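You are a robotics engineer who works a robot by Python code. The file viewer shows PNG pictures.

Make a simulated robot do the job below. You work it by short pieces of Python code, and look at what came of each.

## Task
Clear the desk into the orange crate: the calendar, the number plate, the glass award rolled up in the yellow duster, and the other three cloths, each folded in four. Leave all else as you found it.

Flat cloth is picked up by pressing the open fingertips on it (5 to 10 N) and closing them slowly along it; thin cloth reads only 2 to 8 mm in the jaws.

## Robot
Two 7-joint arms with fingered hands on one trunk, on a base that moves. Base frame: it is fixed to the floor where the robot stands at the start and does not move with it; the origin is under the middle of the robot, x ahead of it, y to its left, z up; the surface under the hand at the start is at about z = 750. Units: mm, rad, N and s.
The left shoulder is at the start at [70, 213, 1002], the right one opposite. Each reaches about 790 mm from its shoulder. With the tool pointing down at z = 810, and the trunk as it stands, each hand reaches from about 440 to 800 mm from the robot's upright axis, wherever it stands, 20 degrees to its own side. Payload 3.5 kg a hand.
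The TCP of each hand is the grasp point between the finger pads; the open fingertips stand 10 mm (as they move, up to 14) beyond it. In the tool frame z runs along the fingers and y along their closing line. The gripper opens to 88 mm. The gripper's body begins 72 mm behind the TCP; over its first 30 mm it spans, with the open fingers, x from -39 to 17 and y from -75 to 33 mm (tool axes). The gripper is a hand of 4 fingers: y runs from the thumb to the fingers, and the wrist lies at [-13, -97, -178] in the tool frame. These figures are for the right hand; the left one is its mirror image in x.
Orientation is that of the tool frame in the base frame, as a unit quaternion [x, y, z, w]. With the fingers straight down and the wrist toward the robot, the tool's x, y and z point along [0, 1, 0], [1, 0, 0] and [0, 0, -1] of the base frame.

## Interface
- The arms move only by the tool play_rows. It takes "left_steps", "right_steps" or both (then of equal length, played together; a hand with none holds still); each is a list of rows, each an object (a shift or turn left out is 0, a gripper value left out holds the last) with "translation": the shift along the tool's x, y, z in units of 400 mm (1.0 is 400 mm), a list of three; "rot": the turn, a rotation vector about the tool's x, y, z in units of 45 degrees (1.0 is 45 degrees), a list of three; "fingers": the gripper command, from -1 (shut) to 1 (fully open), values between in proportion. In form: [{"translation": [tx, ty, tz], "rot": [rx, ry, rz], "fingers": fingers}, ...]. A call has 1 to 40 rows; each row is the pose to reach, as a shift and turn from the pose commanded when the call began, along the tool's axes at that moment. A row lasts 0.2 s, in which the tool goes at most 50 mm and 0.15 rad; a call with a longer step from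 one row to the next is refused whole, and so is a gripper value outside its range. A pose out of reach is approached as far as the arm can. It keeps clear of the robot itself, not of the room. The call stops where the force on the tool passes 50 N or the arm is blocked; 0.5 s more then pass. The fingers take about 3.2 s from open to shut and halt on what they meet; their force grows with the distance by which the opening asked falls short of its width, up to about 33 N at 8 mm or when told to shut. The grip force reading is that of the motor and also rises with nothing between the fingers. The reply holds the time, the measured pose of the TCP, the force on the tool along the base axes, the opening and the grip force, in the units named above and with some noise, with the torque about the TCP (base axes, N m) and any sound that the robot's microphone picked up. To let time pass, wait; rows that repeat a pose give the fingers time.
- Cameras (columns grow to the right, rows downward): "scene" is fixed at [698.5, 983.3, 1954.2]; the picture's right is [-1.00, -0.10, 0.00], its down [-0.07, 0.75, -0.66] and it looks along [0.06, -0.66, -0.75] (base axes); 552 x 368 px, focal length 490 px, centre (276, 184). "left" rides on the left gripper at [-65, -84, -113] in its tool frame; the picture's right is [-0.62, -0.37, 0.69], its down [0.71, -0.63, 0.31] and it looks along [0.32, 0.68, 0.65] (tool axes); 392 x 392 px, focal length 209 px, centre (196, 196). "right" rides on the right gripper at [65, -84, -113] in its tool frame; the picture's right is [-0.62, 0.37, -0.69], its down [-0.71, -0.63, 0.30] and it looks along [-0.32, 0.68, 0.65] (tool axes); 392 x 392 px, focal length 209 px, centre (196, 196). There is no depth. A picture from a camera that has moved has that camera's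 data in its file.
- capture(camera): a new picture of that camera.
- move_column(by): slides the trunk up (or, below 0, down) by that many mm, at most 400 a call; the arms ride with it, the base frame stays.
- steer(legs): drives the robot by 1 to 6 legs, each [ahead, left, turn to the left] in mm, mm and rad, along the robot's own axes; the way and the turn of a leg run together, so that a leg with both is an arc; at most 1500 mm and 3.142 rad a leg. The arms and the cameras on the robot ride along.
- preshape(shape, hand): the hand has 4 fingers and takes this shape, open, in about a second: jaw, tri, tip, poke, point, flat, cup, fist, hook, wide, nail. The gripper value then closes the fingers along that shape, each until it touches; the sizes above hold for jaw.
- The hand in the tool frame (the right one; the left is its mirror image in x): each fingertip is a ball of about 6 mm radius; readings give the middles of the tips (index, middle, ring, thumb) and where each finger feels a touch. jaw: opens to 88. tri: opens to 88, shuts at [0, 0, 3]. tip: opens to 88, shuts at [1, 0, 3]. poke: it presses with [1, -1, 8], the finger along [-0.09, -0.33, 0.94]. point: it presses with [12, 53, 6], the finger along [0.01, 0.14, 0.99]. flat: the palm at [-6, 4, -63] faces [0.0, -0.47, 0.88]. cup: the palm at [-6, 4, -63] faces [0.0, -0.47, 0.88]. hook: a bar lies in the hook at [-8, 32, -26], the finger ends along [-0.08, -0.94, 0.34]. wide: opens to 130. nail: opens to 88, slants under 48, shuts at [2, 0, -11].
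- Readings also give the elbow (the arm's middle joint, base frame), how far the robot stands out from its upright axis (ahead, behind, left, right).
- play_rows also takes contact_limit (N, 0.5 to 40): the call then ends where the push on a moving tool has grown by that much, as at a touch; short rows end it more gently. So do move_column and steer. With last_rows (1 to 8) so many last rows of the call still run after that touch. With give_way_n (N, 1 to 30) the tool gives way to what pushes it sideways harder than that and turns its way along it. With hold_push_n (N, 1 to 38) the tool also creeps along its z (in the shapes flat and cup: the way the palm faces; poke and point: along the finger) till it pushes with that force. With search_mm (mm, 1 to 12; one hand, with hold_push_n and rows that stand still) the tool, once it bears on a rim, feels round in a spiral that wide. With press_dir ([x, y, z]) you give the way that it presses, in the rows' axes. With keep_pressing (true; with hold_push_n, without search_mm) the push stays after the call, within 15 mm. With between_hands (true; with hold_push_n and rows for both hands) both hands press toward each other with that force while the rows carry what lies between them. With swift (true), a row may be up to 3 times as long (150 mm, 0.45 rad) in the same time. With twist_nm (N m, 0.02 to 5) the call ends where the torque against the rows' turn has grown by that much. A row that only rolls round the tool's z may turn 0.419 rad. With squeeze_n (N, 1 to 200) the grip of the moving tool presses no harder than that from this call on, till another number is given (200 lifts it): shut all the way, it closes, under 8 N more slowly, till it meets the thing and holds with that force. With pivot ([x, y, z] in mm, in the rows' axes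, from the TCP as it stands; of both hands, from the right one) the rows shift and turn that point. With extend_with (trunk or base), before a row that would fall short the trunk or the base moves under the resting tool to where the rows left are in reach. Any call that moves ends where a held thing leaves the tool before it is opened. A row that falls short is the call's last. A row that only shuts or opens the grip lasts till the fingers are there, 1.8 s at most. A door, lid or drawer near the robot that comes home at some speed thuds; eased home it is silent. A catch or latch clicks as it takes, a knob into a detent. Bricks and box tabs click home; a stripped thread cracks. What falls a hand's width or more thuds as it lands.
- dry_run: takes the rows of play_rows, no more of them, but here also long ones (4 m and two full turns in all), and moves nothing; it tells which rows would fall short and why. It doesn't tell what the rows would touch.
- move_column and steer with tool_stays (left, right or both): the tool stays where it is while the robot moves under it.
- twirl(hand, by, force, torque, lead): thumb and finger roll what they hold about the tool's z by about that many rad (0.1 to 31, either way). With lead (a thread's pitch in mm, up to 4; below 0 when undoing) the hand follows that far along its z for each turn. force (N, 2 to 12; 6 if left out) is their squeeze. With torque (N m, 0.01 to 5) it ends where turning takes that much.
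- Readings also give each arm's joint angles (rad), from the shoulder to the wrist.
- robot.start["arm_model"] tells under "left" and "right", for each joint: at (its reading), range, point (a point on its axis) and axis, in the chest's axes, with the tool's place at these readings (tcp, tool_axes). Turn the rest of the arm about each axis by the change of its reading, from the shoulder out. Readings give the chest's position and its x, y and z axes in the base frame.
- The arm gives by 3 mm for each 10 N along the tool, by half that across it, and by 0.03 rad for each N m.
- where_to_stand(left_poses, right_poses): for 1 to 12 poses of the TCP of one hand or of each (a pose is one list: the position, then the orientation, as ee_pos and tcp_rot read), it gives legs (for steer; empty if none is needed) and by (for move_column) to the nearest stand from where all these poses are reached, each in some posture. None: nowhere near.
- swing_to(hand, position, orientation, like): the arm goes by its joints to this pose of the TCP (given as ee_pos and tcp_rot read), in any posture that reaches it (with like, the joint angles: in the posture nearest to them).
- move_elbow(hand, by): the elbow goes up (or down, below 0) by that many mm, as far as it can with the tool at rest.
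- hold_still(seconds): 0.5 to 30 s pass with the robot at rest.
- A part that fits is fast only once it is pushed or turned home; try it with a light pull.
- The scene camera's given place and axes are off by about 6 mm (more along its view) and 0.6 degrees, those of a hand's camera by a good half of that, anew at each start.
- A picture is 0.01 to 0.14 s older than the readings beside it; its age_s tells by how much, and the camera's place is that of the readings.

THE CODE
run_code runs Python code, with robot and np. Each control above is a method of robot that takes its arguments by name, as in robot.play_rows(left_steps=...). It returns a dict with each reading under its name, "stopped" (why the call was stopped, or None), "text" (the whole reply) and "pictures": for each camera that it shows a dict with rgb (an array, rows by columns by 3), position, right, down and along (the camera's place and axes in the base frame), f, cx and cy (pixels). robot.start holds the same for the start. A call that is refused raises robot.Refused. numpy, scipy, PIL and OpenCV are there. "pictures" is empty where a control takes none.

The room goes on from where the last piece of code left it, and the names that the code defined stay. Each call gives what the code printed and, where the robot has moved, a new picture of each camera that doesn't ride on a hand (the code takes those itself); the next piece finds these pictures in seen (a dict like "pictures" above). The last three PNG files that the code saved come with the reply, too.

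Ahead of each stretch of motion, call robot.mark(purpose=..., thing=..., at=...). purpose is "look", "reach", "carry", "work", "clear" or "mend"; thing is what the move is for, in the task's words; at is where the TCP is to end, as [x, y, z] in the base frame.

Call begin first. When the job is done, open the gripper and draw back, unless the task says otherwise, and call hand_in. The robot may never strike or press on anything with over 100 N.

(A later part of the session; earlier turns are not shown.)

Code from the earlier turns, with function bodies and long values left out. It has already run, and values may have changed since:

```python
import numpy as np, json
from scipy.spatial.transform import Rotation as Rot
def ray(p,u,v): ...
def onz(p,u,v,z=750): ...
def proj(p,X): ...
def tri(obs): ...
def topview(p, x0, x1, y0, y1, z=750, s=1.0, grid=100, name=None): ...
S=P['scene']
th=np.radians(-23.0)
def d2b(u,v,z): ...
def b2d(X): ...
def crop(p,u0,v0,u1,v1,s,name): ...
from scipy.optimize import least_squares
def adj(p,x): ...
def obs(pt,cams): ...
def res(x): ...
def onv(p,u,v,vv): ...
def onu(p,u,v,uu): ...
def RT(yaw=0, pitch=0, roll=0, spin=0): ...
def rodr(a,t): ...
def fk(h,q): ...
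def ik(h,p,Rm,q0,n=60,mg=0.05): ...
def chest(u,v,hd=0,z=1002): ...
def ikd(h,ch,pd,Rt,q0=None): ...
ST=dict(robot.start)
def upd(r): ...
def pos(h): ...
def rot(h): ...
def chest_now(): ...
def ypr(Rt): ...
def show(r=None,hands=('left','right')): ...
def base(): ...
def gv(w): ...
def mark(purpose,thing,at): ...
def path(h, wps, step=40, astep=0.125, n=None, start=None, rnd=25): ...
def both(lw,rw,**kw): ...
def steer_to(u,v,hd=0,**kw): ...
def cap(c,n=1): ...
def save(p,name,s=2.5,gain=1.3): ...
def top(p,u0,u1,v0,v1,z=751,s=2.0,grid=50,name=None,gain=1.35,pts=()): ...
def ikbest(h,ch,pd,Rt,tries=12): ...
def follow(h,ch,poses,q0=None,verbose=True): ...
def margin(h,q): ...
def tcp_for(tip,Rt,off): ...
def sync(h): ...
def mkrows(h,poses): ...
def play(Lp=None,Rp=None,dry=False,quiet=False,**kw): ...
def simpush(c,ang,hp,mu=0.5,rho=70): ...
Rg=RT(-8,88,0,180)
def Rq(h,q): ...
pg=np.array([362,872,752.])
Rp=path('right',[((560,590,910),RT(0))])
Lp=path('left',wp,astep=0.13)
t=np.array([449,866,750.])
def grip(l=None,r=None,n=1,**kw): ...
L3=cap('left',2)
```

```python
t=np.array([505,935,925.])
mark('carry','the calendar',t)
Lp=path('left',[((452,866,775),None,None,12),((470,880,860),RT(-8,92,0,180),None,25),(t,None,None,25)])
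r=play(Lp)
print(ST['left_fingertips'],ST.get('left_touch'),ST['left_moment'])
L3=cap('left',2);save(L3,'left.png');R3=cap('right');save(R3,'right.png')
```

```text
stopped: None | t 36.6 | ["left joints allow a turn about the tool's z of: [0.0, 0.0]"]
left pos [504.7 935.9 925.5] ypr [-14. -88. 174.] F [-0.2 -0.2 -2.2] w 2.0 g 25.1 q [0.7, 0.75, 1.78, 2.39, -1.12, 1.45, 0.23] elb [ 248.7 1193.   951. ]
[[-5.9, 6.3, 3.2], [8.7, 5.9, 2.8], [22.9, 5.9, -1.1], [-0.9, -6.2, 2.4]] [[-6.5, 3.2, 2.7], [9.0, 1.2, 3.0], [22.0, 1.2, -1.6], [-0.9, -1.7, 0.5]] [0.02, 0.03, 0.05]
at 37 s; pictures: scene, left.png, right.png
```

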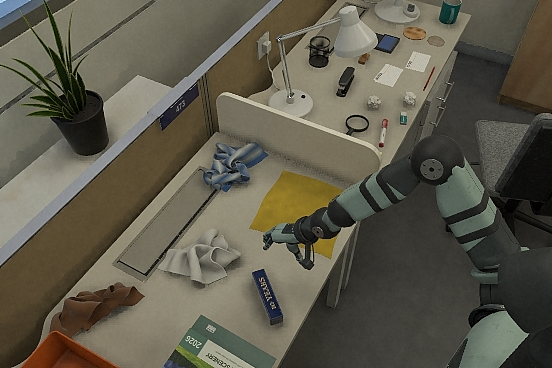

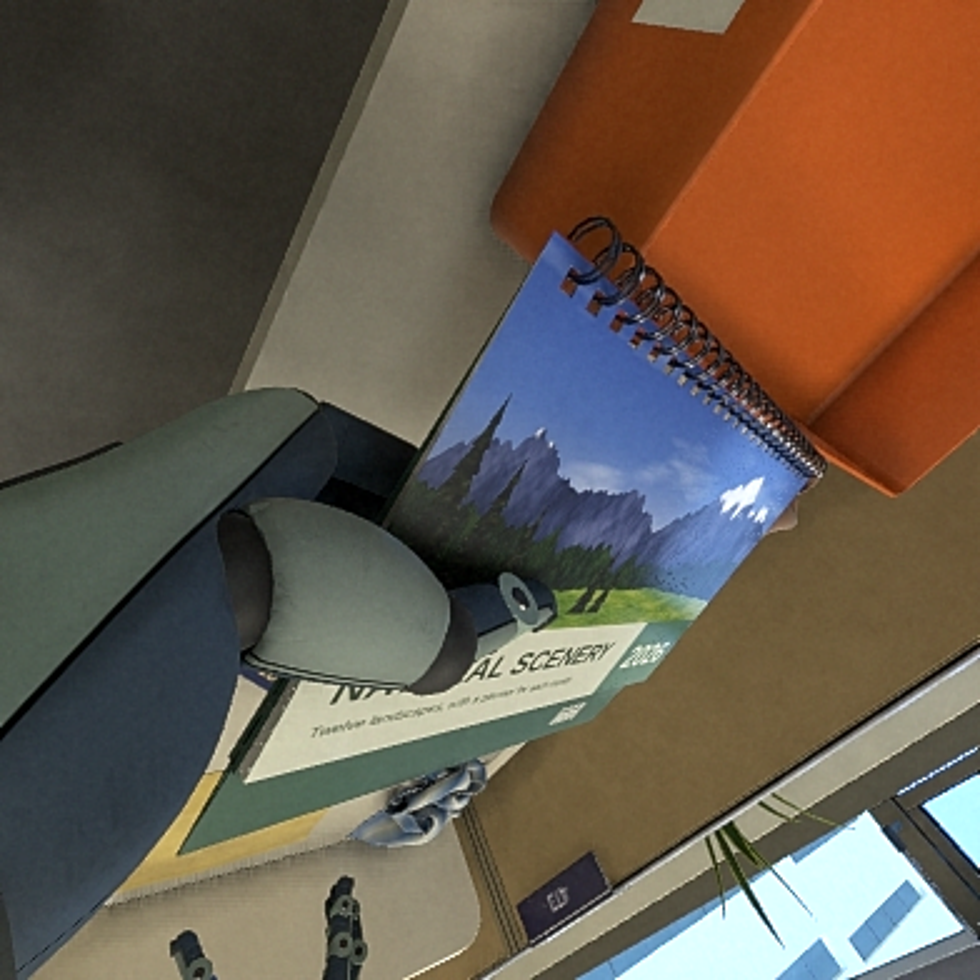

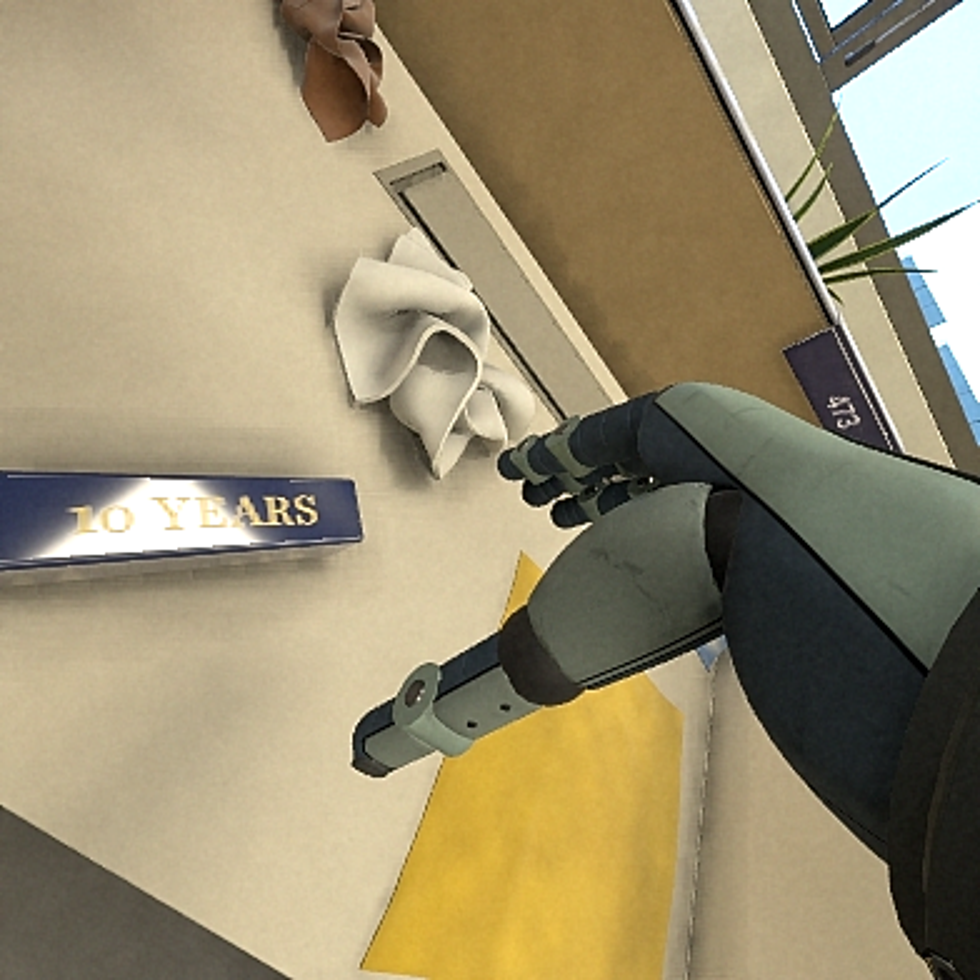

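```python
def fitpose(p,model,px,x0):
    def f(x): return (proj(p,Rot.from_rotvec(x[:3]).apply(model)+x[3:])-px).ravel()
    s=least_squares(f,x0);return Rot.from_rotvec(s.x[:3]),s.x[3:],np.abs(s.fun).max()
model=np.array([[0,0,0],[200,0,0],[0,-128,0],[200,-128,0.]])
px=np.array([(555,232),(812,482),(243,782),(650,682)])/2.5
Rc,tc,e=fitpose(L3,model,px,np.r_[0,0,th,d2b(460,1010,935)])
print(e,[b2d(x) for x in Rc.apply(model)+tc])
cal_t=rot('left').inv().apply(Rc.apply(np.array([[0,5,0],[200,5,0],[0,-164,-3],[200,-164,-3.]]))+tc-np.array(ST['left_ee_pos']));print(cal_t)
def calc(p,Rt): return np.array([b2d(x) for x in Rt.apply(cal_t)+d2b(*p)])
for yaw in (-8,-4):
  for pit in (80,75):
    print(yaw,pit,calc((785,1215,790),RT(yaw,pit,0,180)).round().tolist())
ch2=chest(125,870,0,1128)
for pit in (80,72):
    q,w=follow('left',ch2,path('left',[((785,1215,925),RT(-6,pit,0,180)),((785,1215,785),None)],start=(pos('left')+[110,63,0],rot('left'))))
print([b2d(ch2[1]@x+ch2[0]) for x in fk('left',q)[2]])
```

```text
2.3131885977075513 [array([ 450.5, 1018.4,  928.2]), array([ 648.4, 1000.4,  905.2]), array([441.4, 892.3, 948.4]), array([639.2, 874.4, 925.4])]
[[-79.   -4.5 -65.5]
 [-88.9  25.5 132. ]
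 [ 88.  -27.3 -53.6]
 [ 78.1   2.7 143.9]]
-8 80 [[733.0, 1302.0, 806.0], [922.0, 1286.0, 742.0], [725.0, 1134.0, 826.0], [914.0, 1118.0, 762.0]]
-8 75 [[735.0, 1302.0, 811.0], [917.0, 1286.0, 731.0], [728.0, 1134.0, 830.0], [911.0, 1118.0, 750.0]]
-4 80 [[727.0, 1298.0, 806.0], [917.0, 1295.0, 742.0], [731.0, 1131.0, 826.0], [920.0, 1127.0, 762.0]]
-4 75 [[729.0, 1298.0, 811.0], [912.0, 1295.0, 731.0], [734.0, 1130.0, 830.0], [917.0, 1127.0, 750.0]]
  worst 88.5 [0.66, 0.3, 2.52, 1.42, -1.42, 1.67, -0.89] elbow [ 387.5 1154.   917.1]
  worst 78.9 [0.69, 0.34, 2.52, 1.4, -1.42, 1.79, -0.97] elbow [ 391.5 1164.1  924.7]
[array([ 192.2, 1014.8, 1128.4]), array([ 192.3, 1082.3, 1128.4]), array([ 245.6, 1111.6, 1064.1]), array([ 391.5, 1164.1,  924.7]), array([ 590.9, 1067.7,  955.6]), array([ 620.2, 1116.8,  999.8]), array([ 640.5, 1131.2,  950.8])]
at 37 s; pictures: none, as the robot has not moved
```

```python
for cu,cv,cz in [(180,807,1128),(180,880,1128),(220,880,1128),(180,950,1128)]:
  ch2=chest(cu,cv,0,cz);st=(pos('left')+[cu-15,cv-807,cz-1128],rot('left'))
  for yaw,vv in ((-8,1130),(-8,1200),(-25,1170),(10,1150)):
    for sp in (172,188):
      Rt=RT(yaw,78,0,sp)
      q,w=follow('left',ch2,path('left',[((790,vv,925),Rt),((790,vv,785),None)],start=st,step=20),verbose=False)
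      c=calc((790,vv,785),Rt)
      print(cu,cv,yaw,vv,sp,'worst',round(w,1),'m',round(margin('left',q),2),np.round(q,1).tolist(),b2d(ch2[1]@fk('left',q)[2][3]+ch2[0]).round().tolist(),c[:,2].round().tolist())
```

```text
180 807 -8 1130 172 worst 67.4 m 0.05 [0.6, 0.4, 2.5, 1.6, -1.4, 1.8, -0.8] [420.0, 1107.0, 904.0] [792.0, 721.0, 835.0, 763.0]
180 807 -8 1130 188 worst 57.6 m 0.05 [0.5, 0.3, 2.5, 1.6, -1.4, 1.6, -1.0] [413.0, 1102.0, 897.0] [814.0, 745.0, 811.0, 742.0]
180 807 -8 1200 172 worst 80.8 m 0.05 [0.6, 0.5, 2.5, 1.5, -1.4, 1.8, -0.8] [424.0, 1135.0, 921.0] [792.0, 721.0, 835.0, 763.0]
180 807 -8 1200 188 worst 71.9 m 0.05 [0.6, 0.4, 2.5, 1.5, -1.4, 1.7, -1.0] [416.0, 1131.0, 912.0] [814.0, 745.0, 811.0, 742.0]
180 807 -25 1170 172 worst 79.5 m 0.05 [0.6, 0.4, 2.5, 1.5, -1.4, 2.0, -1.1] [432.0, 1130.0, 924.0] [792.0, 721.0, 835.0, 763.0]
180 807 -25 1170 188 worst 75.0 m 0.05 [0.6, 0.4, 2.5, 1.6, -1.4, 1.8, -1.3] [422.0, 1131.0, 917.0] [814.0, 745.0, 811.0, 742.0]
180 807 10 1150 172 worst 60.9 m 0.05 [0.6, 0.3, 2.5, 1.6, -1.4, 1.6, -0.5] [417.0, 1100.0, 899.0] [792.0, 721.0, 835.0, 763.0]
180 807 10 1150 188 worst 35.4 m 0.12 [0.6, 0.8, 2.4, 1.5, 0.7, 0.9, 1.4] [389.0, 1217.0, 959.0] [814.0, 745.0, 811.0, 742.0]
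180 880 -8 1130 172 worst 56.2 m 0.05 [0.5, 0.2, 2.5, 1.6, -1.4, 1.7, -0.8] [417.0, 1142.0, 891.0] [792.0, 721.0, 835.0, 763.0]
180 880 -8 1130 188 worst 39.5 m 0.1 [0.6, 0.7, 2.5, 1.6, 0.7, 0.9, 1.2] [392.0, 1271.0, 942.0] [814.0, 745.0, 811.0, 742.0]
180 880 -8 1200 172 worst 66.8 m 0.05 [0.6, 0.4, 2.5, 1.6, -1.4, 1.8, -0.8] [420.0, 1178.0, 903.0] [792.0, 721.0, 835.0, 763.0]
180 880 -8 1200 188 worst 57.0 m 0.05 [0.5, 0.3, 2.5, 1.6, -1.4, 1.6, -1.0] [413.0, 1173.0, 896.0] [814.0, 745.0, 811.0, 742.0]
180 880 -25 1170 172 worst 69.3 m 0.05 [0.6, 0.3, 2.5, 1.6, -1.4, 1.9, -1.1] [430.0, 1177.0, 911.0] [792.0, 721.0, 835.0, 763.0]
180 880 -25 1170 188 worst 62.7 m 0.05 [0.6, 0.3, 2.5, 1.6, -1.4, 1.8, -1.2] [418.0, 1173.0, 900.0] [814.0, 745.0, 811.0, 742.0]
180 880 10 1150 172 worst 34.7 m 0.14 [0.6, 0.7, 2.4, 1.6, 0.7, 0.9, 1.7] [398.0, 1272.0, 947.0] [792.0, 721.0, 835.0, 763.0]
180 880 10 1150 188 worst 16.1 m 0.15 [0.6, 0.6, 2.4, 1.6, 0.6, 1.1, 1.4] [406.0, 1255.0, 938.0] [814.0, 745.0, 811.0, 742.0]
220 880 -8 1130 172 worst 44.3 m 0.05 [0.4, 0.3, 2.5, 1.8, -1.4, 1.7, -0.8] [429.0, 1158.0, 877.0] [792.0, 721.0, 835.0, 763.0]
220 880 -8 1130 188 worst 33.9 m 0.05 [0.4, 0.3, 2.5, 1.8, -1.4, 1.5, -1.0] [422.0, 1152.0, 871.0] [814.0, 745.0, 811.0, 742.0]
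220 880 -8 1200 172 worst 55.7 m 0.05 [0.5, 0.4, 2.5, 1.8, -1.4, 1.8, -0.7] [432.0, 1196.0, 891.0] [792.0, 721.0, 835.0, 763.0]
220 880 -8 1200 188 worst 45.6 m 0.05 [0.4, 0.4, 2.5, 1.7, -1.4, 1.6, -0.9] [424.0, 1192.0, 885.0] [814.0, 745.0, 811.0, 742.0]
220 880 -25 1170 172 worst 59.0 m 0.05 [0.5, 0.4, 2.5, 1.7, -1.4, 1.9, -1.0] [444.0, 1194.0, 898.0] [792.0, 721.0, 835.0, 763.0]
220 880 -25 1170 188 worst 52.3 m 0.05 [0.4, 0.4, 2.5, 1.8, -1.4, 1.8, -1.2] [430.0, 1190.0, 888.0] [814.0, 745.0, 811.0, 742.0]
220 880 10 1150 172 worst 32.6 m 0.05 [0.5, 0.8, 2.5, 1.8, 0.7, 1.0, 1.7] [408.0, 1286.0, 939.0] [792.0, 721.0, 835.0, 763.0]
220 880 10 1150 188 worst 11.1 m 0.09 [0.5, 0.7, 2.5, 1.7, 0.7, 1.2, 1.5] [418.0, 1269.0, 930.0] [814.0, 745.0, 811.0, 742.0]
180 950 -8 1130 172 worst 48.7 m 0.05 [0.5, 0.1, 2.5, 1.6, -1.4, 1.6, -0.8] [415.0, 1169.0, 884.0] [792.0, 721.0, 835.0, 763.0]
180 950 -8 1130 188 worst 20.0 m 0.22 [0.6, 0.6, 2.3, 1.6, 0.6, 1.0, 1.2] [415.0, 1307.0, 932.0] [814.0, 745.0, 811.0, 742.0]
180 950 -8 1200 172 worst 56.2 m 0.05 [0.5, 0.2, 2.5, 1.6, -1.4, 1.7, -0.8] [417.0, 1212.0, 891.0] [792.0, 721.0, 835.0, 763.0]
180 950 -8 1200 188 worst 39.5 m 0.1 [0.6, 0.7, 2.5, 1.6, 0.7, 0.9, 1.2] [392.0, 1341.0, 942.0] [814.0, 745.0, 811.0, 742.0]
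180 950 -25 1170 172 worst 61.0 m 0.05 [0.6, 0.2, 2.5, 1.6, -1.4, 1.8, -1.1] [426.0, 1211.0, 897.0] [792.0, 721.0, 835.0, 763.0]
180 950 -25 1170 188 worst 53.4 m 0.05 [0.5, 0.2, 2.5, 1.6, -1.4, 1.7, -1.2] [416.0, 1205.0, 888.0] [814.0, 745.0, 811.0, 742.0]
180 950 10 1150 172 worst 19.8 m 0.24 [0.7, 0.6, 2.3, 1.6, 0.7, 1.0, 1.7] [421.0, 1306.0, 936.0] [792.0, 721.0, 835.0, 763.0]
180 950 10 1150 188 worst 0.7 m 0.1 [0.5, 0.4, 2.5, 1.6, 0.1, 1.3, 0.9] [399.0, 1264.0, 895.0] [814.0, 745.0, 811.0, 742.0]
at 37 s; pictures: none, as the robot has not moved
```

```python
q0=np.array(ST['left_joint angles'])
def fkd(h,ch,q):
    x,Rm,pts,ax=fk(h,q);return b2d(ch[1]@x+ch[0]),Rot.from_matrix(ch[1]@Rm),np.array([b2d(ch[1]@p+ch[0]) for p in pts])
for cu,cv in [(160,880),(160,810)]:
  ch2=chest(cu,cv,0,1128)
  Rt=RT(-6,80,0,186);p1=np.array([785,1150,935.])
  s=ikbest('left',ch2,p1,Rt,60);s.sort(key=lambda x:np.abs(x[1]-q0).sum())
  print(cu,cv)
  for a,q in s[::2]:
    qe,w=follow('left',ch2,path('left',[((790,1150,785),RT(-6,78,0,186))],start=(p1,Rt),step=20),q,False)
    tr=[fkd('left',ch2,q0+(q-q0)*t) for t in np.linspace(0,1,9)]
    zmin=min(calc(p,R_)[:,2].min() for p,R_,_ in tr)
    print(round(a,2),np.round(q,1).tolist(),tr[-1][2][3].round().tolist(),'down',round(w,1),round(margin('left',qe),2),'zmin',round(zmin),'elb vmax',round(max(x[2][3][1] for x in tr)),'tilt',round(max(np.degrees((x[1].inv()*Rt).magnitude()) for x in tr)))
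```

```text
160 880
0.08 [1.0, 0.8, 2.5, 1.7, 1.3, 0.8, 1.8] [422.0, 1288.0, 1019.0] down 0.3 0.26 zmin 896 elb vmax 1288 tilt 28
0.17 [1.0, 0.8, 2.4, 1.7, 1.3, 0.8, 1.8] [421.0, 1294.0, 1031.0] down 0.3 0.35 zmin 896 elb vmax 1294 tilt 29
0.23 [1.1, 0.8, 2.3, 1.7, 1.2, 0.7, 1.8] [421.0, 1299.0, 1041.0] down 0.3 0.43 zmin 896 elb vmax 1299 tilt 29
0.28 [1.1, 0.9, 2.2, 1.7, 1.2, 0.7, 1.9] [421.0, 1304.0, 1055.0] down 0.3 0.55 zmin 896 elb vmax 1304 tilt 30
0.32 [1.2, 0.9, 2.1, 1.7, 1.1, 0.6, 1.9] [421.0, 1309.0, 1070.0] down 0.3 0.67 zmin 896 elb vmax 1309 tilt 30
0.66 [1.8, 0.9, 1.2, 1.8, 0.8, 0.4, 2.2] [428.0, 1307.0, 1170.0] down 0.4 0.99 zmin 896 elb vmax 1307 tilt 35
0.7 [2.0, 0.8, 0.8, 1.8, 0.6, 0.4, 2.3] [433.0, 1288.0, 1213.0] down 0.4 0.81 zmin 896 elb vmax 1288 tilt 38
0.19 [2.3, 0.1, -0.1, 1.8, -0.1, 0.3, 2.8] [461.0, 1138.0, 1305.0] down 0.3 0.19 zmin 817 elb vmax 1273 tilt 44
0.05 [-1.1, 2.3, -2.3, 1.8, 0.6, 0.4, 2.3] [433.0, 1289.0, 1211.0] down 89.9 0.05 zmin 502 elb vmax 1387 tilt 158
0.11 [-1.0, 2.4, -2.5, 1.8, 0.6, 0.3, 2.4] [435.0, 1278.0, 1229.0] down 89.9 0.05 zmin 503 elb vmax 1387 tilt 158
160 810
0.06 [0.9, 0.9, 2.5, 1.6, 1.2, 0.6, 1.6] [390.0, 1252.0, 1034.0] down 0.3 0.2 zmin 896 elb vmax 1252 tilt 30
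0.12 [1.0, 1.0, 2.4, 1.6, 1.2, 0.6, 1.6] [389.0, 1255.0, 1041.0] down 0.3 0.27 zmin 896 elb vmax 1255 tilt 31
0.15 [1.0, 1.0, 2.4, 1.6, 1.1, 0.6, 1.6] [389.0, 1256.0, 1044.0] down 0.3 0.3 zmin 896 elb vmax 1256 tilt 31
0.36 [1.1, 1.0, 2.2, 1.7, 1.1, 0.5, 1.7] [388.0, 1264.0, 1066.0] down 0.3 0.5 zmin 896 elb vmax 1264 tilt 32
0.58 [1.5, 1.1, 1.6, 1.7, 0.9, 0.4, 1.8] [388.0, 1271.0, 1119.0] down 0.2 1.0 zmin 896 elb vmax 1271 tilt 34
0.59 [1.5, 1.1, 1.6, 1.7, 0.9, 0.4, 1.8] [389.0, 1271.0, 1121.0] down 0.2 1.01 zmin 896 elb vmax 1271 tilt 35
0.75 [1.9, 1.0, 1.1, 1.7, 0.7, 0.3, 2.0] [393.0, 1265.0, 1165.0] down 0.4 1.05 zmin 896 elb vmax 1265 tilt 37
0.79 [2.1, 0.9, 0.7, 1.7, 0.6, 0.3, 2.1] [401.0, 1251.0, 1204.0] down 0.4 0.95 zmin 896 elb vmax 1251 tilt 38
0.05 [0.6, -0.1, -2.5, 1.7, 0.6, 1.6, -0.2] [424.0, 1010.0, 907.0] down 2.4 0.08 zmin 472 elb vmax 1203 tilt 172
0.05 [0.6, -0.1, -2.5, 1.7, 0.6, 1.6, -0.2] [424.0, 1010.0, 907.0] down 2.4 0.08 zmin 472 elb vmax 1203 tilt 173
0.05 [0.6, -0.1, -2.5, 1.7, 0.6, 1.6, -0.2] [423.0, 1010.0, 907.0] down 2.4 0.08 zmin 472 elb vmax 1203 tilt 173
0.72 [2.2, 0.8, 0.4, 1.7, 0.3, 0.2, 2.3] [412.0, 1223.0, 1244.0] down 0.3 0.78 zmin 896 elb vmax 1223 tilt 40
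0.64 [2.3, 0.7, 0.2, 1.7, 0.2, 0.2, 2.4] [423.0, 1197.0, 1267.0] down 0.3 0.66 zmin 882 elb vmax 1203 tilt 40
0.06 [0.8, -0.0, -2.4, 1.6, 1.4, 1.6, 0.5] [447.0, 1033.0, 930.0] down 2.4 0.08 zmin 457 elb vmax 1203 tilt 172
0.19 [2.3, 0.1, -0.4, 1.7, -0.4, 0.2, 2.8] [471.0, 1064.0, 1293.0] down 0.4 0.16 zmin 776 elb vmax 1203 tilt 41
0.06 [2.2, -0.0, -0.6, 1.7, -0.6, 0.3, 2.9] [483.0, 1025.0, 1278.0] down 0.4 0.05 zmin 733 elb vmax 1203 tilt 39
0.05 [-1.1, 2.2, -2.3, 1.7, 0.6, 0.3, 2.1] [398.0, 1256.0, 1194.0] down 89.6 0.05 zmin 500 elb vmax 1316 tilt 159
0.07 [-1.0, 2.2, -2.5, 1.7, 0.5, 0.2, 2.1] [403.0, 1245.0, 1214.0] down 89.6 0.05 zmin 501 elb vmax 1317 tilt 159
at 37 s; pictures: none, as the robot has not moved
```

```python
Rt=RT(-6,80,0,186);p1=np.array([785,1150,935.])
mark('carry','the calendar',p1)
r=steer_to(160,810,0)
ch2=chest_now()
q,e,a=ikd('left',ch2,p1,Rt,[1.5,1.1,1.6,1.7,0.9,0.4,1.8]);print(q,e,a)
def swing(h,p,Rt,like=None):
    a=dict(hand=h,position=d2b(*p).tolist(),orientation=Rt.as_quat().tolist())
    if like is not None: a['like']=[float(x) for x in like]
    r=upd(robot.swing_to(**a));show(r,[h]);return r
r=swing('left',p1,Rt,q)
print(ST['left_fingertips'],ST.get('left_touch'))
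L3=cap('left',2);save(L3,'left.png');R3=cap('right');save(R3,'right.png')
```

```text
stopped: None | t 38.7 | []
left pos [646.6 955.3 925.4] ypr [-13.1 -88.  173.1] F [ 0.  -0.1 -1.6] w 0.7 g 25.0 q [0.69, 0.75, 1.78, 2.39, -1.13, 1.45, 0.22] elb [ 381.3 1202.5  950. ]
right pos [713.9 612.6 909.2] ypr [ 1.9 -0.1  0.3] F [ 0.3 -0.1  0. ] w 87.2 g 0.0 q [2.4, 0.25, 0.23, 1.91, 0.26, 0.15, -0.19] elb [ 445.   531.1 1320. ]
chest [ 161.7  809.9 1128. ] hd 0.2 [463.3, 687.2, -0.395] [-691.0, 149.0]
[1.5 1.1 1.6 1.7 0.9 0.4 1.8] 0.23536595348513623 0.05906727290768456
Traceback (most recent call last):
  File "code28", line 11, in <module>
    r=swing('left',p1,Rt,q)
  File "code28", line 10, in swing
    r=upd(robot.swing_to(**a));show(r,[h]);return r
          ~~~~~~~~~~~~~~^^^^^
Refused: it found no way there; nothing moved
at 39 s; pictures: scene
```

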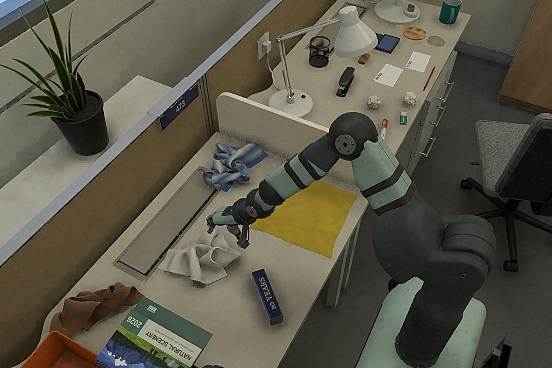

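```python
q0=np.array(ST['left_joint angles']);qg=q.copy()
down=lambda st: path('left',[((790,1150,785),RT(-6,78,0,186))],start=st,step=25)
A=path('left',[(p1,Rt)],step=25)
play(A+down(A[-1][:2]),dry=True)
tr=[fkd('left',ch2,q0+(qg-q0)*t) for t in np.linspace(0,1,21)][1:]
B=[(p,R_,None) for p,R_,_ in tr]
print(np.array([b[0] for b in B[::3]]))
play(B+down(B[-1][:2]),dry=True)
for nm,PP in (('A',A),('B',B)): follow('left',ch2,PP+down(PP[-1][:2]))
L3=cap('left',2);save(L3,'left.png')
```

```text
dry 20 left hand would fall short: row 5, 6, 7, 8, 9, 10, 11, 12, 13, 14, 15, 16, 17, 18, 19, 20 (row 5: joint 3, 5 at its end (1 is at the shoulder); short by 24.0 mm and 0.017 rad; another posture of the arm reaches the last pose; with extend_with the robot looks for a place from which the rows are in reach)
left fingertips at the last pose, as now bent (base frame): [[1181.0, 755.0, 779.0], [1174.0, 742.0, 778.0], [1164.0, 733.0, 778.0], [1179.0, 749.0, 791.0]]
[[ 660.   955.2  940.6]
 [ 699.7  950.7  972.6]
 [ 733.   948.   987.3]
 [ 762.6  958.9  984.8]
 [ 787.   991.7  970.7]
 [ 800.  1048.5  952.9]
 [ 793.  1123.2  938.4]]
dry 28 every row is in reach
left fingertips at the last pose, as now bent (base frame): [[1181.0, 755.0, 779.0], [1174.0, 742.0, 778.0], [1164.0, 733.0, 778.0], [1179.0, 749.0, 791.0]]
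  worst 67.7 [0.6, 0.33, 2.52, 1.5, -1.42, 1.65, -0.95] elbow [ 407.4 1102.7  905.9]
  worst 0.2 [0.68, 0.86, 2.37, 1.42, 0.67, 0.59, 1.25] elbow [ 373.4 1234.   979.6]
at 39 s; pictures: scene, left.png
```

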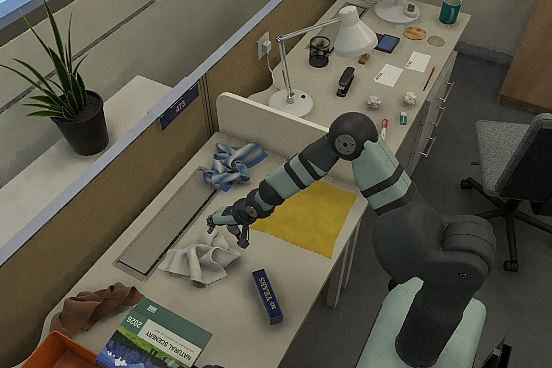

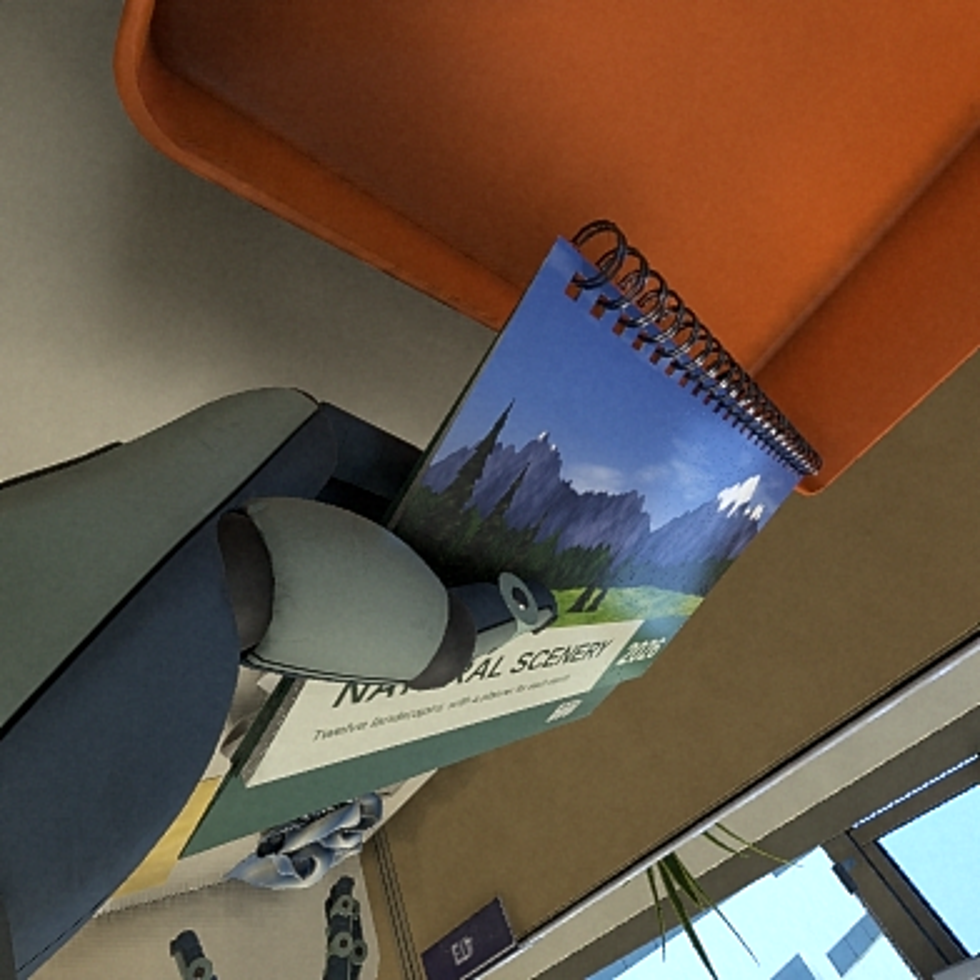

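```python
mark('carry','the calendar',p1)
r=play(B)
print(ST['left_fingertips'],ST.get('left_touch'))
L3=cap('left',2);save(L3,'left.png');R3=cap('right');save(R3,'right.png')
print(fkd('left',chest_now(),np.array(ST['left_joint angles']))[2])
```

```text
stopped: None | t 43.8 | ["left joints allow a turn about the tool's z of: [6.283, -1.92]"]
left pos [ 784.6 1149.6  935.2] ypr [143.9 -78.1 -29.3] F [-0.5 -0.1 -1.8] w 0.7 g 25.4 q [1.17, 1.06, 2.11, 1.68, 1.06, 0.51, 1.74] elb [ 386.3 1267.6 1076.1]
[[-5.9, 6.3, 3.2], [8.7, 5.8, 3.2], [22.0, 4.2, -1.7], [-0.9, -6.2, 2.4]] [[-6.5, 4.1, 2.5], [9.1, 2.2, 2.5], [22.2, -0.1, -1.2], [-0.6, -2.3, 2.6]]
[[ 229.2  955.6 1127.2]
 [ 229.1 1023.2 1127.2]
 [ 269.  1100.3 1110.3]
 [ 387.8 1268.3 1076. ]
 [ 588.5 1177.9 1115.6]
 [ 622.9 1143.8 1061.9]
 [ 660.4 1143.2 1021.8]]
at 44 s; pictures: scene, left.png, right.png
```

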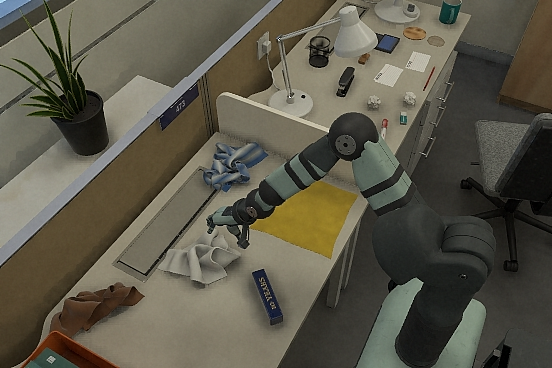

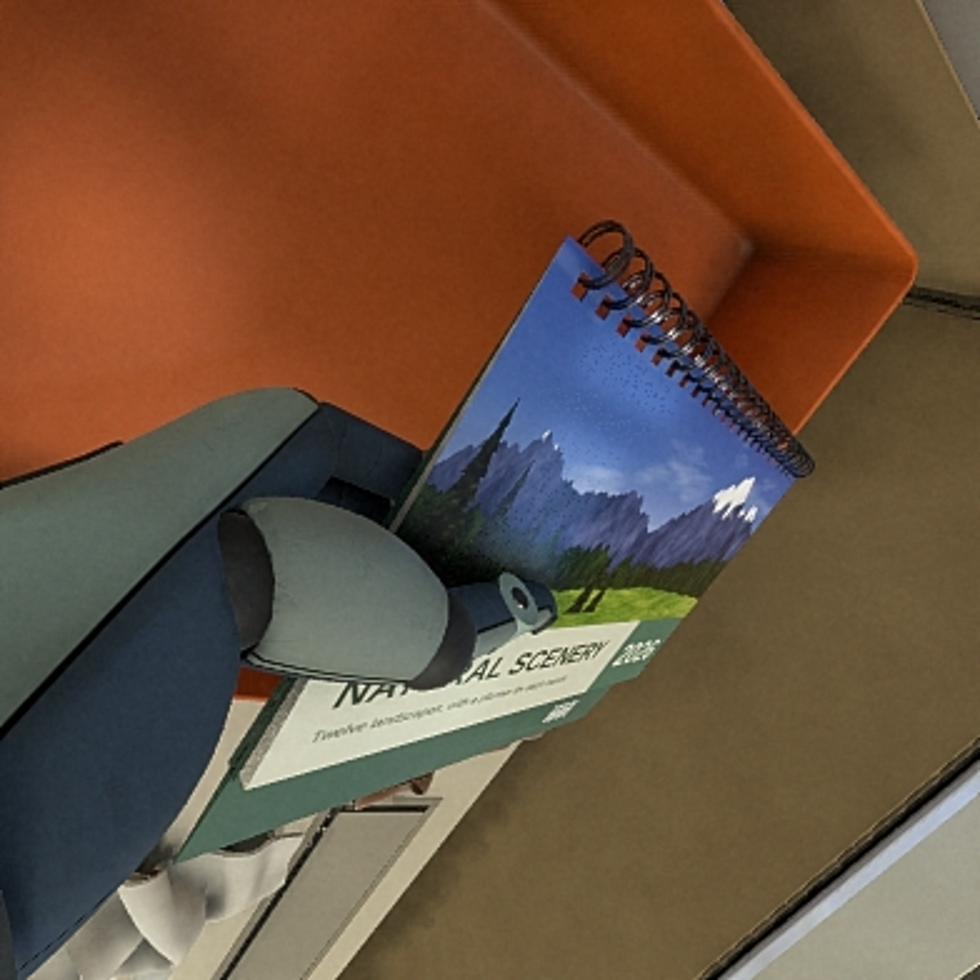

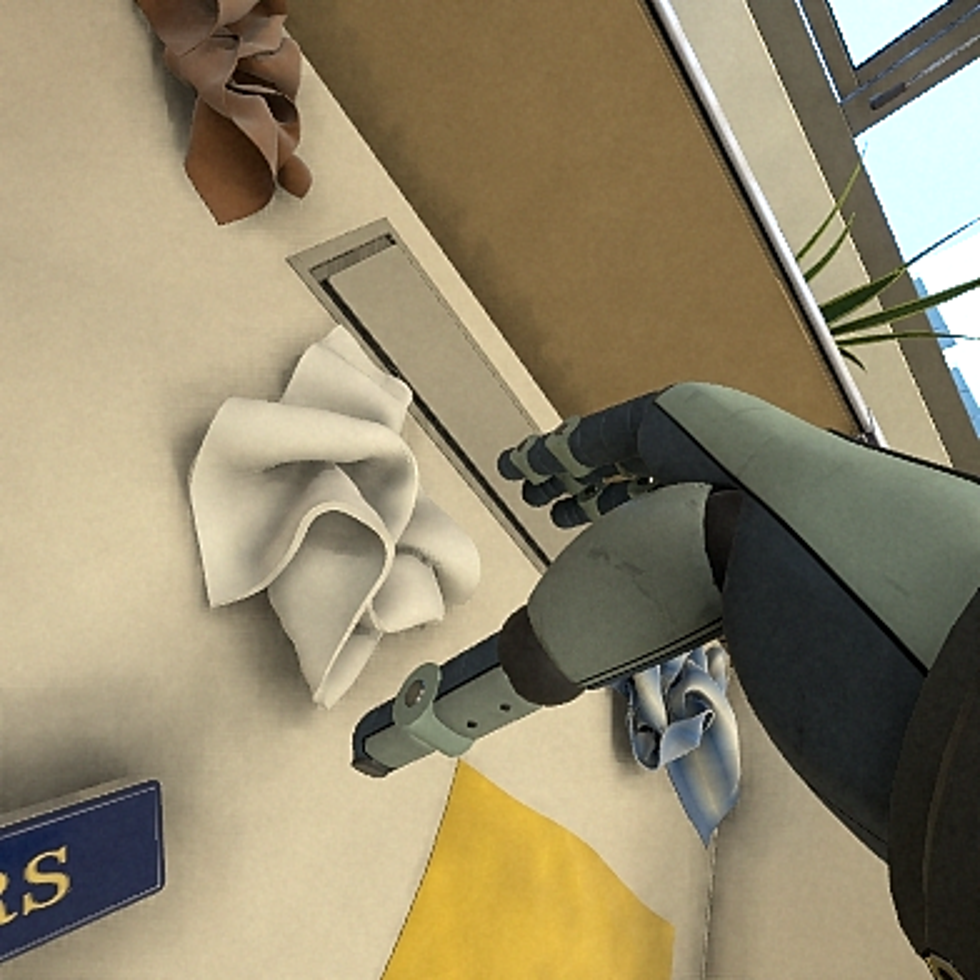

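```python
print('in corner',b2d(onz(L3,748/2.5,243/2.5,751)),'rim',b2d(onz(L3,917/2.5,265/2.5,863)), b2d(onz(L3,250/2.5,697/2.5,863)))
px=np.array([(569,236),(803,478),(243,783),(645,676)])/2.5
Rc,tc,e=fitpose(L3,model,px,np.r_[0,0.3,th,d2b(730,1230,950)])
cal_t=rot('left').inv().apply(Rc.apply(np.array([[0,5,0],[200,5,0],[0,-164,-3],[200,-164,-3.]]))+tc-np.array(ST['left_ee_pos']));print(e,calc(pos('left'),rot('left')))
Rd=RT(-5,80,0,186);pd=np.array([780,1160,788.]);print(calc(pd,Rd))
D1=path('left',[(pd+[0,0,35],Rd,None,25),(pd,None,None,10)])
def tipat(tip,Rt,w): return tcp_for(tip,Rt,(0,w/2+6,3))
R5=RT(-5,45,0,182)
D2=path('left',[(tipat((778,1160,768),RT(-5,70,0,184),20),RT(-5,70,0,184),gv(50),6),(tipat((760,1162,761),R5,50),R5,None,8),(tipat((695,1167,760),R5,50),None,None,12),((700,1160,900),None)],start=D1[-1][:2],astep=0.09)
play(D1+D2,dry=True)
```

```text
in corner [ 935.8 1320.5  751. ] rim [ 929.8 1318.9  863. ] [ 751.1 1014.2  863. ]
3.358246817986071 [[ 733.2 1234.6  960.9]
 [ 920.9 1225.5  892.2]
 [ 725.6 1065.8  962.5]
 [ 913.2 1056.7  893.9]]
[[ 726.7 1244.   813.4]
 [ 914.9 1238.9  746. ]
 [ 722.6 1075.   814.9]
 [ 910.9 1069.9  747.5]]
dry 27 every row is in reach
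left fingertips at the last pose, as now bent (base frame): [[1099.0, 801.0, 893.0], [1092.0, 788.0, 893.0], [1083.0, 778.0, 897.0], [1103.0, 793.0, 902.0]]
at 44 s; pictures: scene
```

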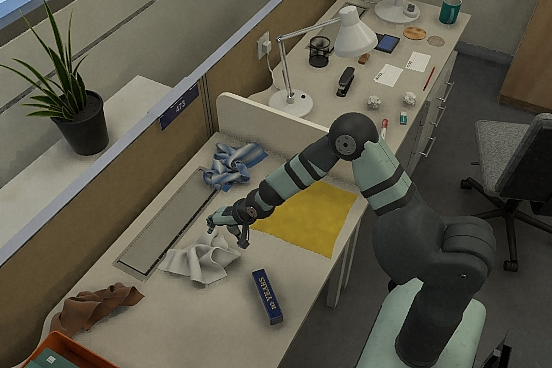

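```python
pd=np.array([770,1165,790.])
mark('carry','the calendar',pd)
r=play(path('left',[(pd+[0,0,22],Rd,None,25),(pd,None,None,8)]))
print(ST['left_fingertips'],ST.get('left_touch'))
L3=cap('left',2);save(L3,'left.png')
```

```text
stopped: None | t 46.2 | ["left joints allow a turn about the tool's z of: [6.283, -2.269]"]
left pos [ 770.2 1165.1  789.9] ypr [143.1 -78.5 -31.7] F [-0.6 -0.1 -1.3] w 1.5 g 24.9 q [0.86, 1.05, 1.95, 1.56, 0.5, 0.52, 1.48] elb [ 363.6 1264.7 1025.9]
[[-3.2, 6.4, 3.3], [8.7, 5.8, 3.2], [22.5, 4.0, -2.6], [-0.2, -4.6, 2.3]] [[-2.9, 3.8, 3.2], [7.9, 3.2, 2.8], [22.0, 0.6, -2.0], [0.8, -1.6, 2.2]]
at 46 s; pictures: scene, left.png
```

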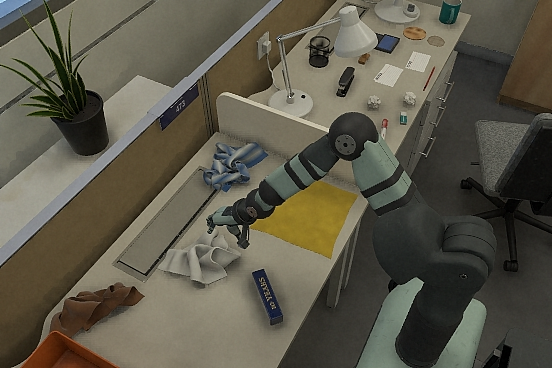

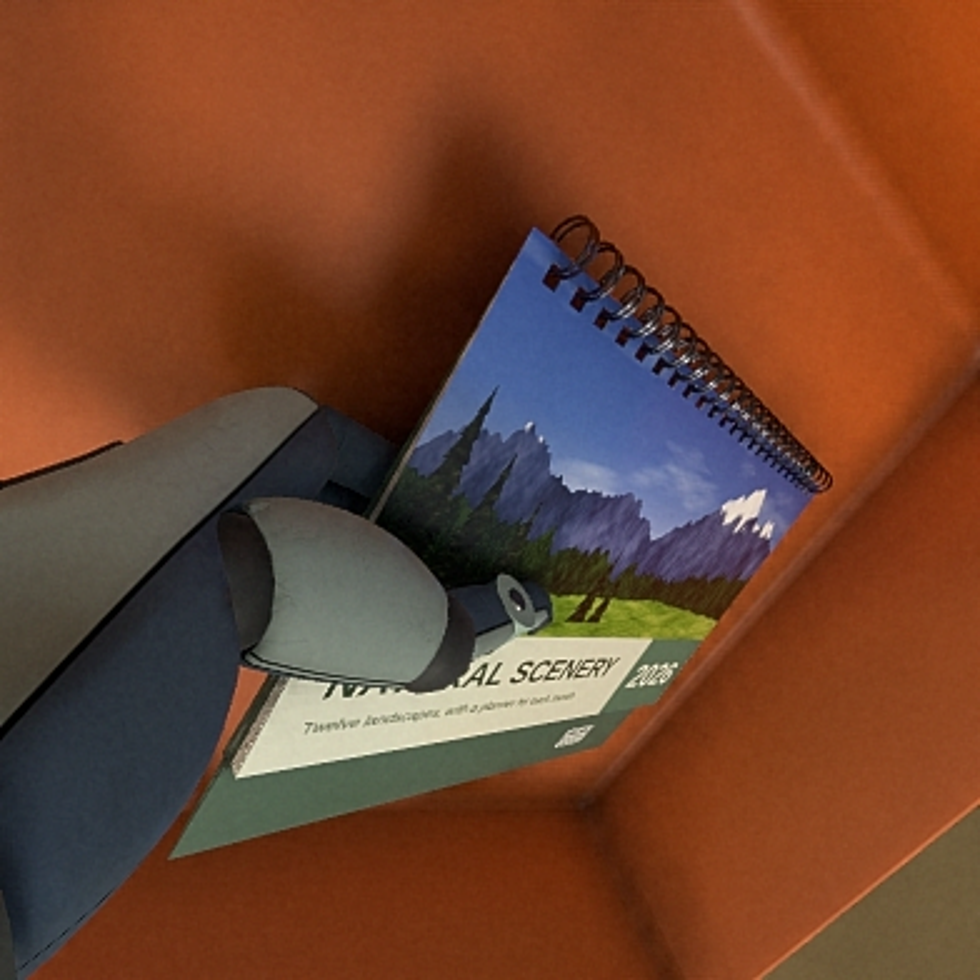

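```python
mark('clear','the calendar',(710,1170,780))
D2=path('left',[(tipat((768,1165,777),RT(-5,72,0,184),20),RT(-5,72,0,184),gv(50),4),(tipat((750,1167,766),R5,50),R5,None,8),(tipat((685,1172,764),R5,50),None,None,11)],astep=0.08)
r=play(D2)
print(ST['left_fingertips'],r.get('left_touch'))
L3=cap('left',2);save(L3,'left.png')
```

```text
stopped: None | t 49.8 | ["left joints allow a turn about the tool's z of: [6.283, -1.745]"]
left pos [ 705.4 1169.4  788.4] ypr [172.4 -45.1  -1.4] F [-0.3 -0.   0. ] w 51.5 g 0.1 q [1.35, 0.91, 1.65, 1.35, 1.31, 0.18, 1.86] elb [ 426.3 1237.7 1086.1]
[[-4.6, 32.8, 4.1], [9.0, 31.4, 3.3], [22.9, 30.8, 0.3], [0.1, -32.7, 3.1]] None
at 50 s; pictures: scene, left.png
```

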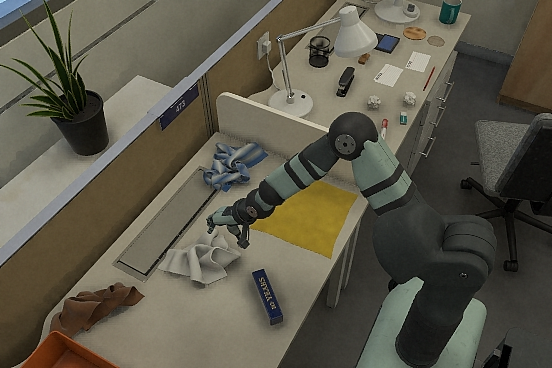

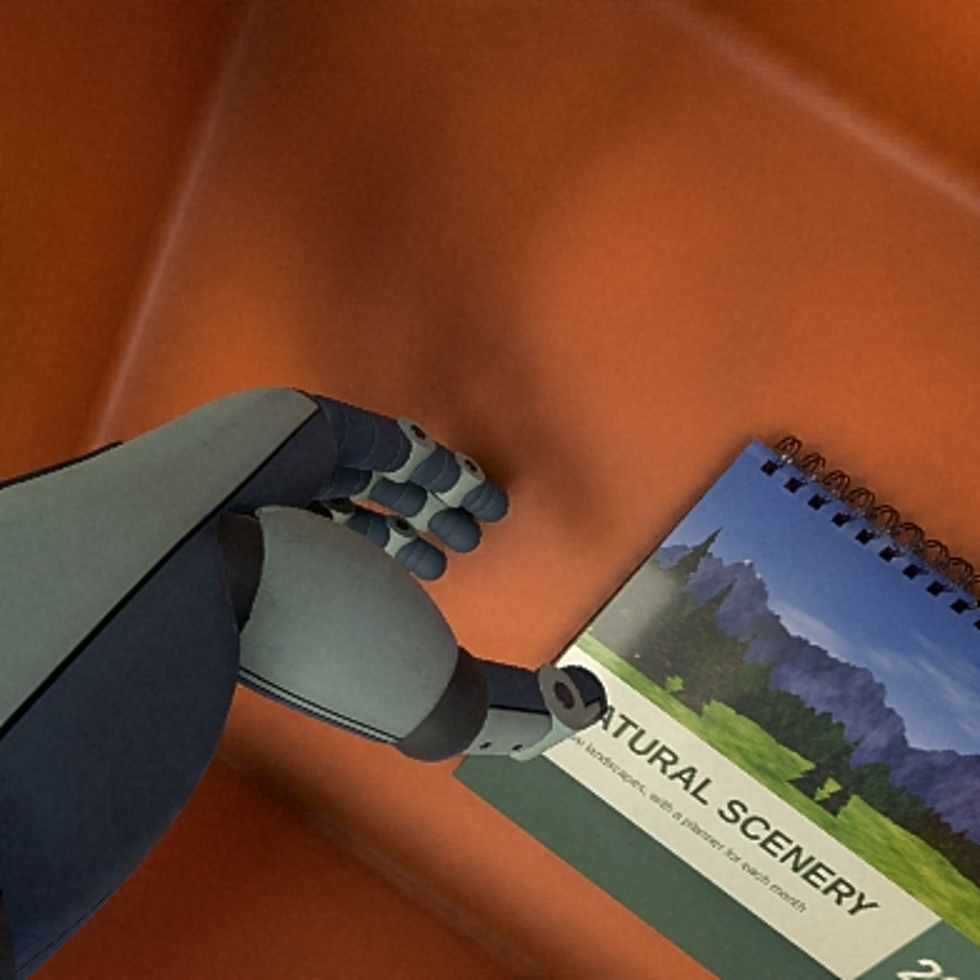

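```python
top(L3,540,980,980,1350,z=757,name='a.png')
S3=cap('scene',3);crop(S3,330,200,552,368,5,'b.png');crop(S,380,150,552,368,5,'c.png')
for z in (500,600,700,800):
    print(z,[ (b2d(onz(S3,u,v,z))-[161.7,809.9,0]).round().tolist() for u,v in ((399,281),(487,302),(360,366))])
for pit in (0,15,30):
    pp=list(d2b(1122,280,975))+list(RT(0,pit).as_quat())
    r=robot.where_to_stand(right_poses=[pp]);print(pit,r['text'][:300])
```

```text
500 [[127.0, -546.0, 500.0], [-150.0, -609.0, 500.0], [134.0, -219.0, 500.0]]
600 [[125.0, -483.0, 600.0], [-132.0, -541.0, 600.0], [131.0, -178.0, 600.0]]
700 [[123.0, -420.0, 700.0], [-115.0, -474.0, 700.0], [129.0, -137.0, 700.0]]
800 [[121.0, -356.0, 800.0], [-98.0, -406.0, 800.0], [127.0, -97.0, 800.0]]
0 legs: [[300.0, -225.0, 0.0], [0.0, 0.0, 0.262]]
by: 0.0
15 legs: [[300.0, -225.0, 0.0]]
by: 0.0
30 legs: [[300.0, -150.0, 0.0]]
by: 0.0
at 50 s; pictures: scene, a.png, b.png, c.png
```

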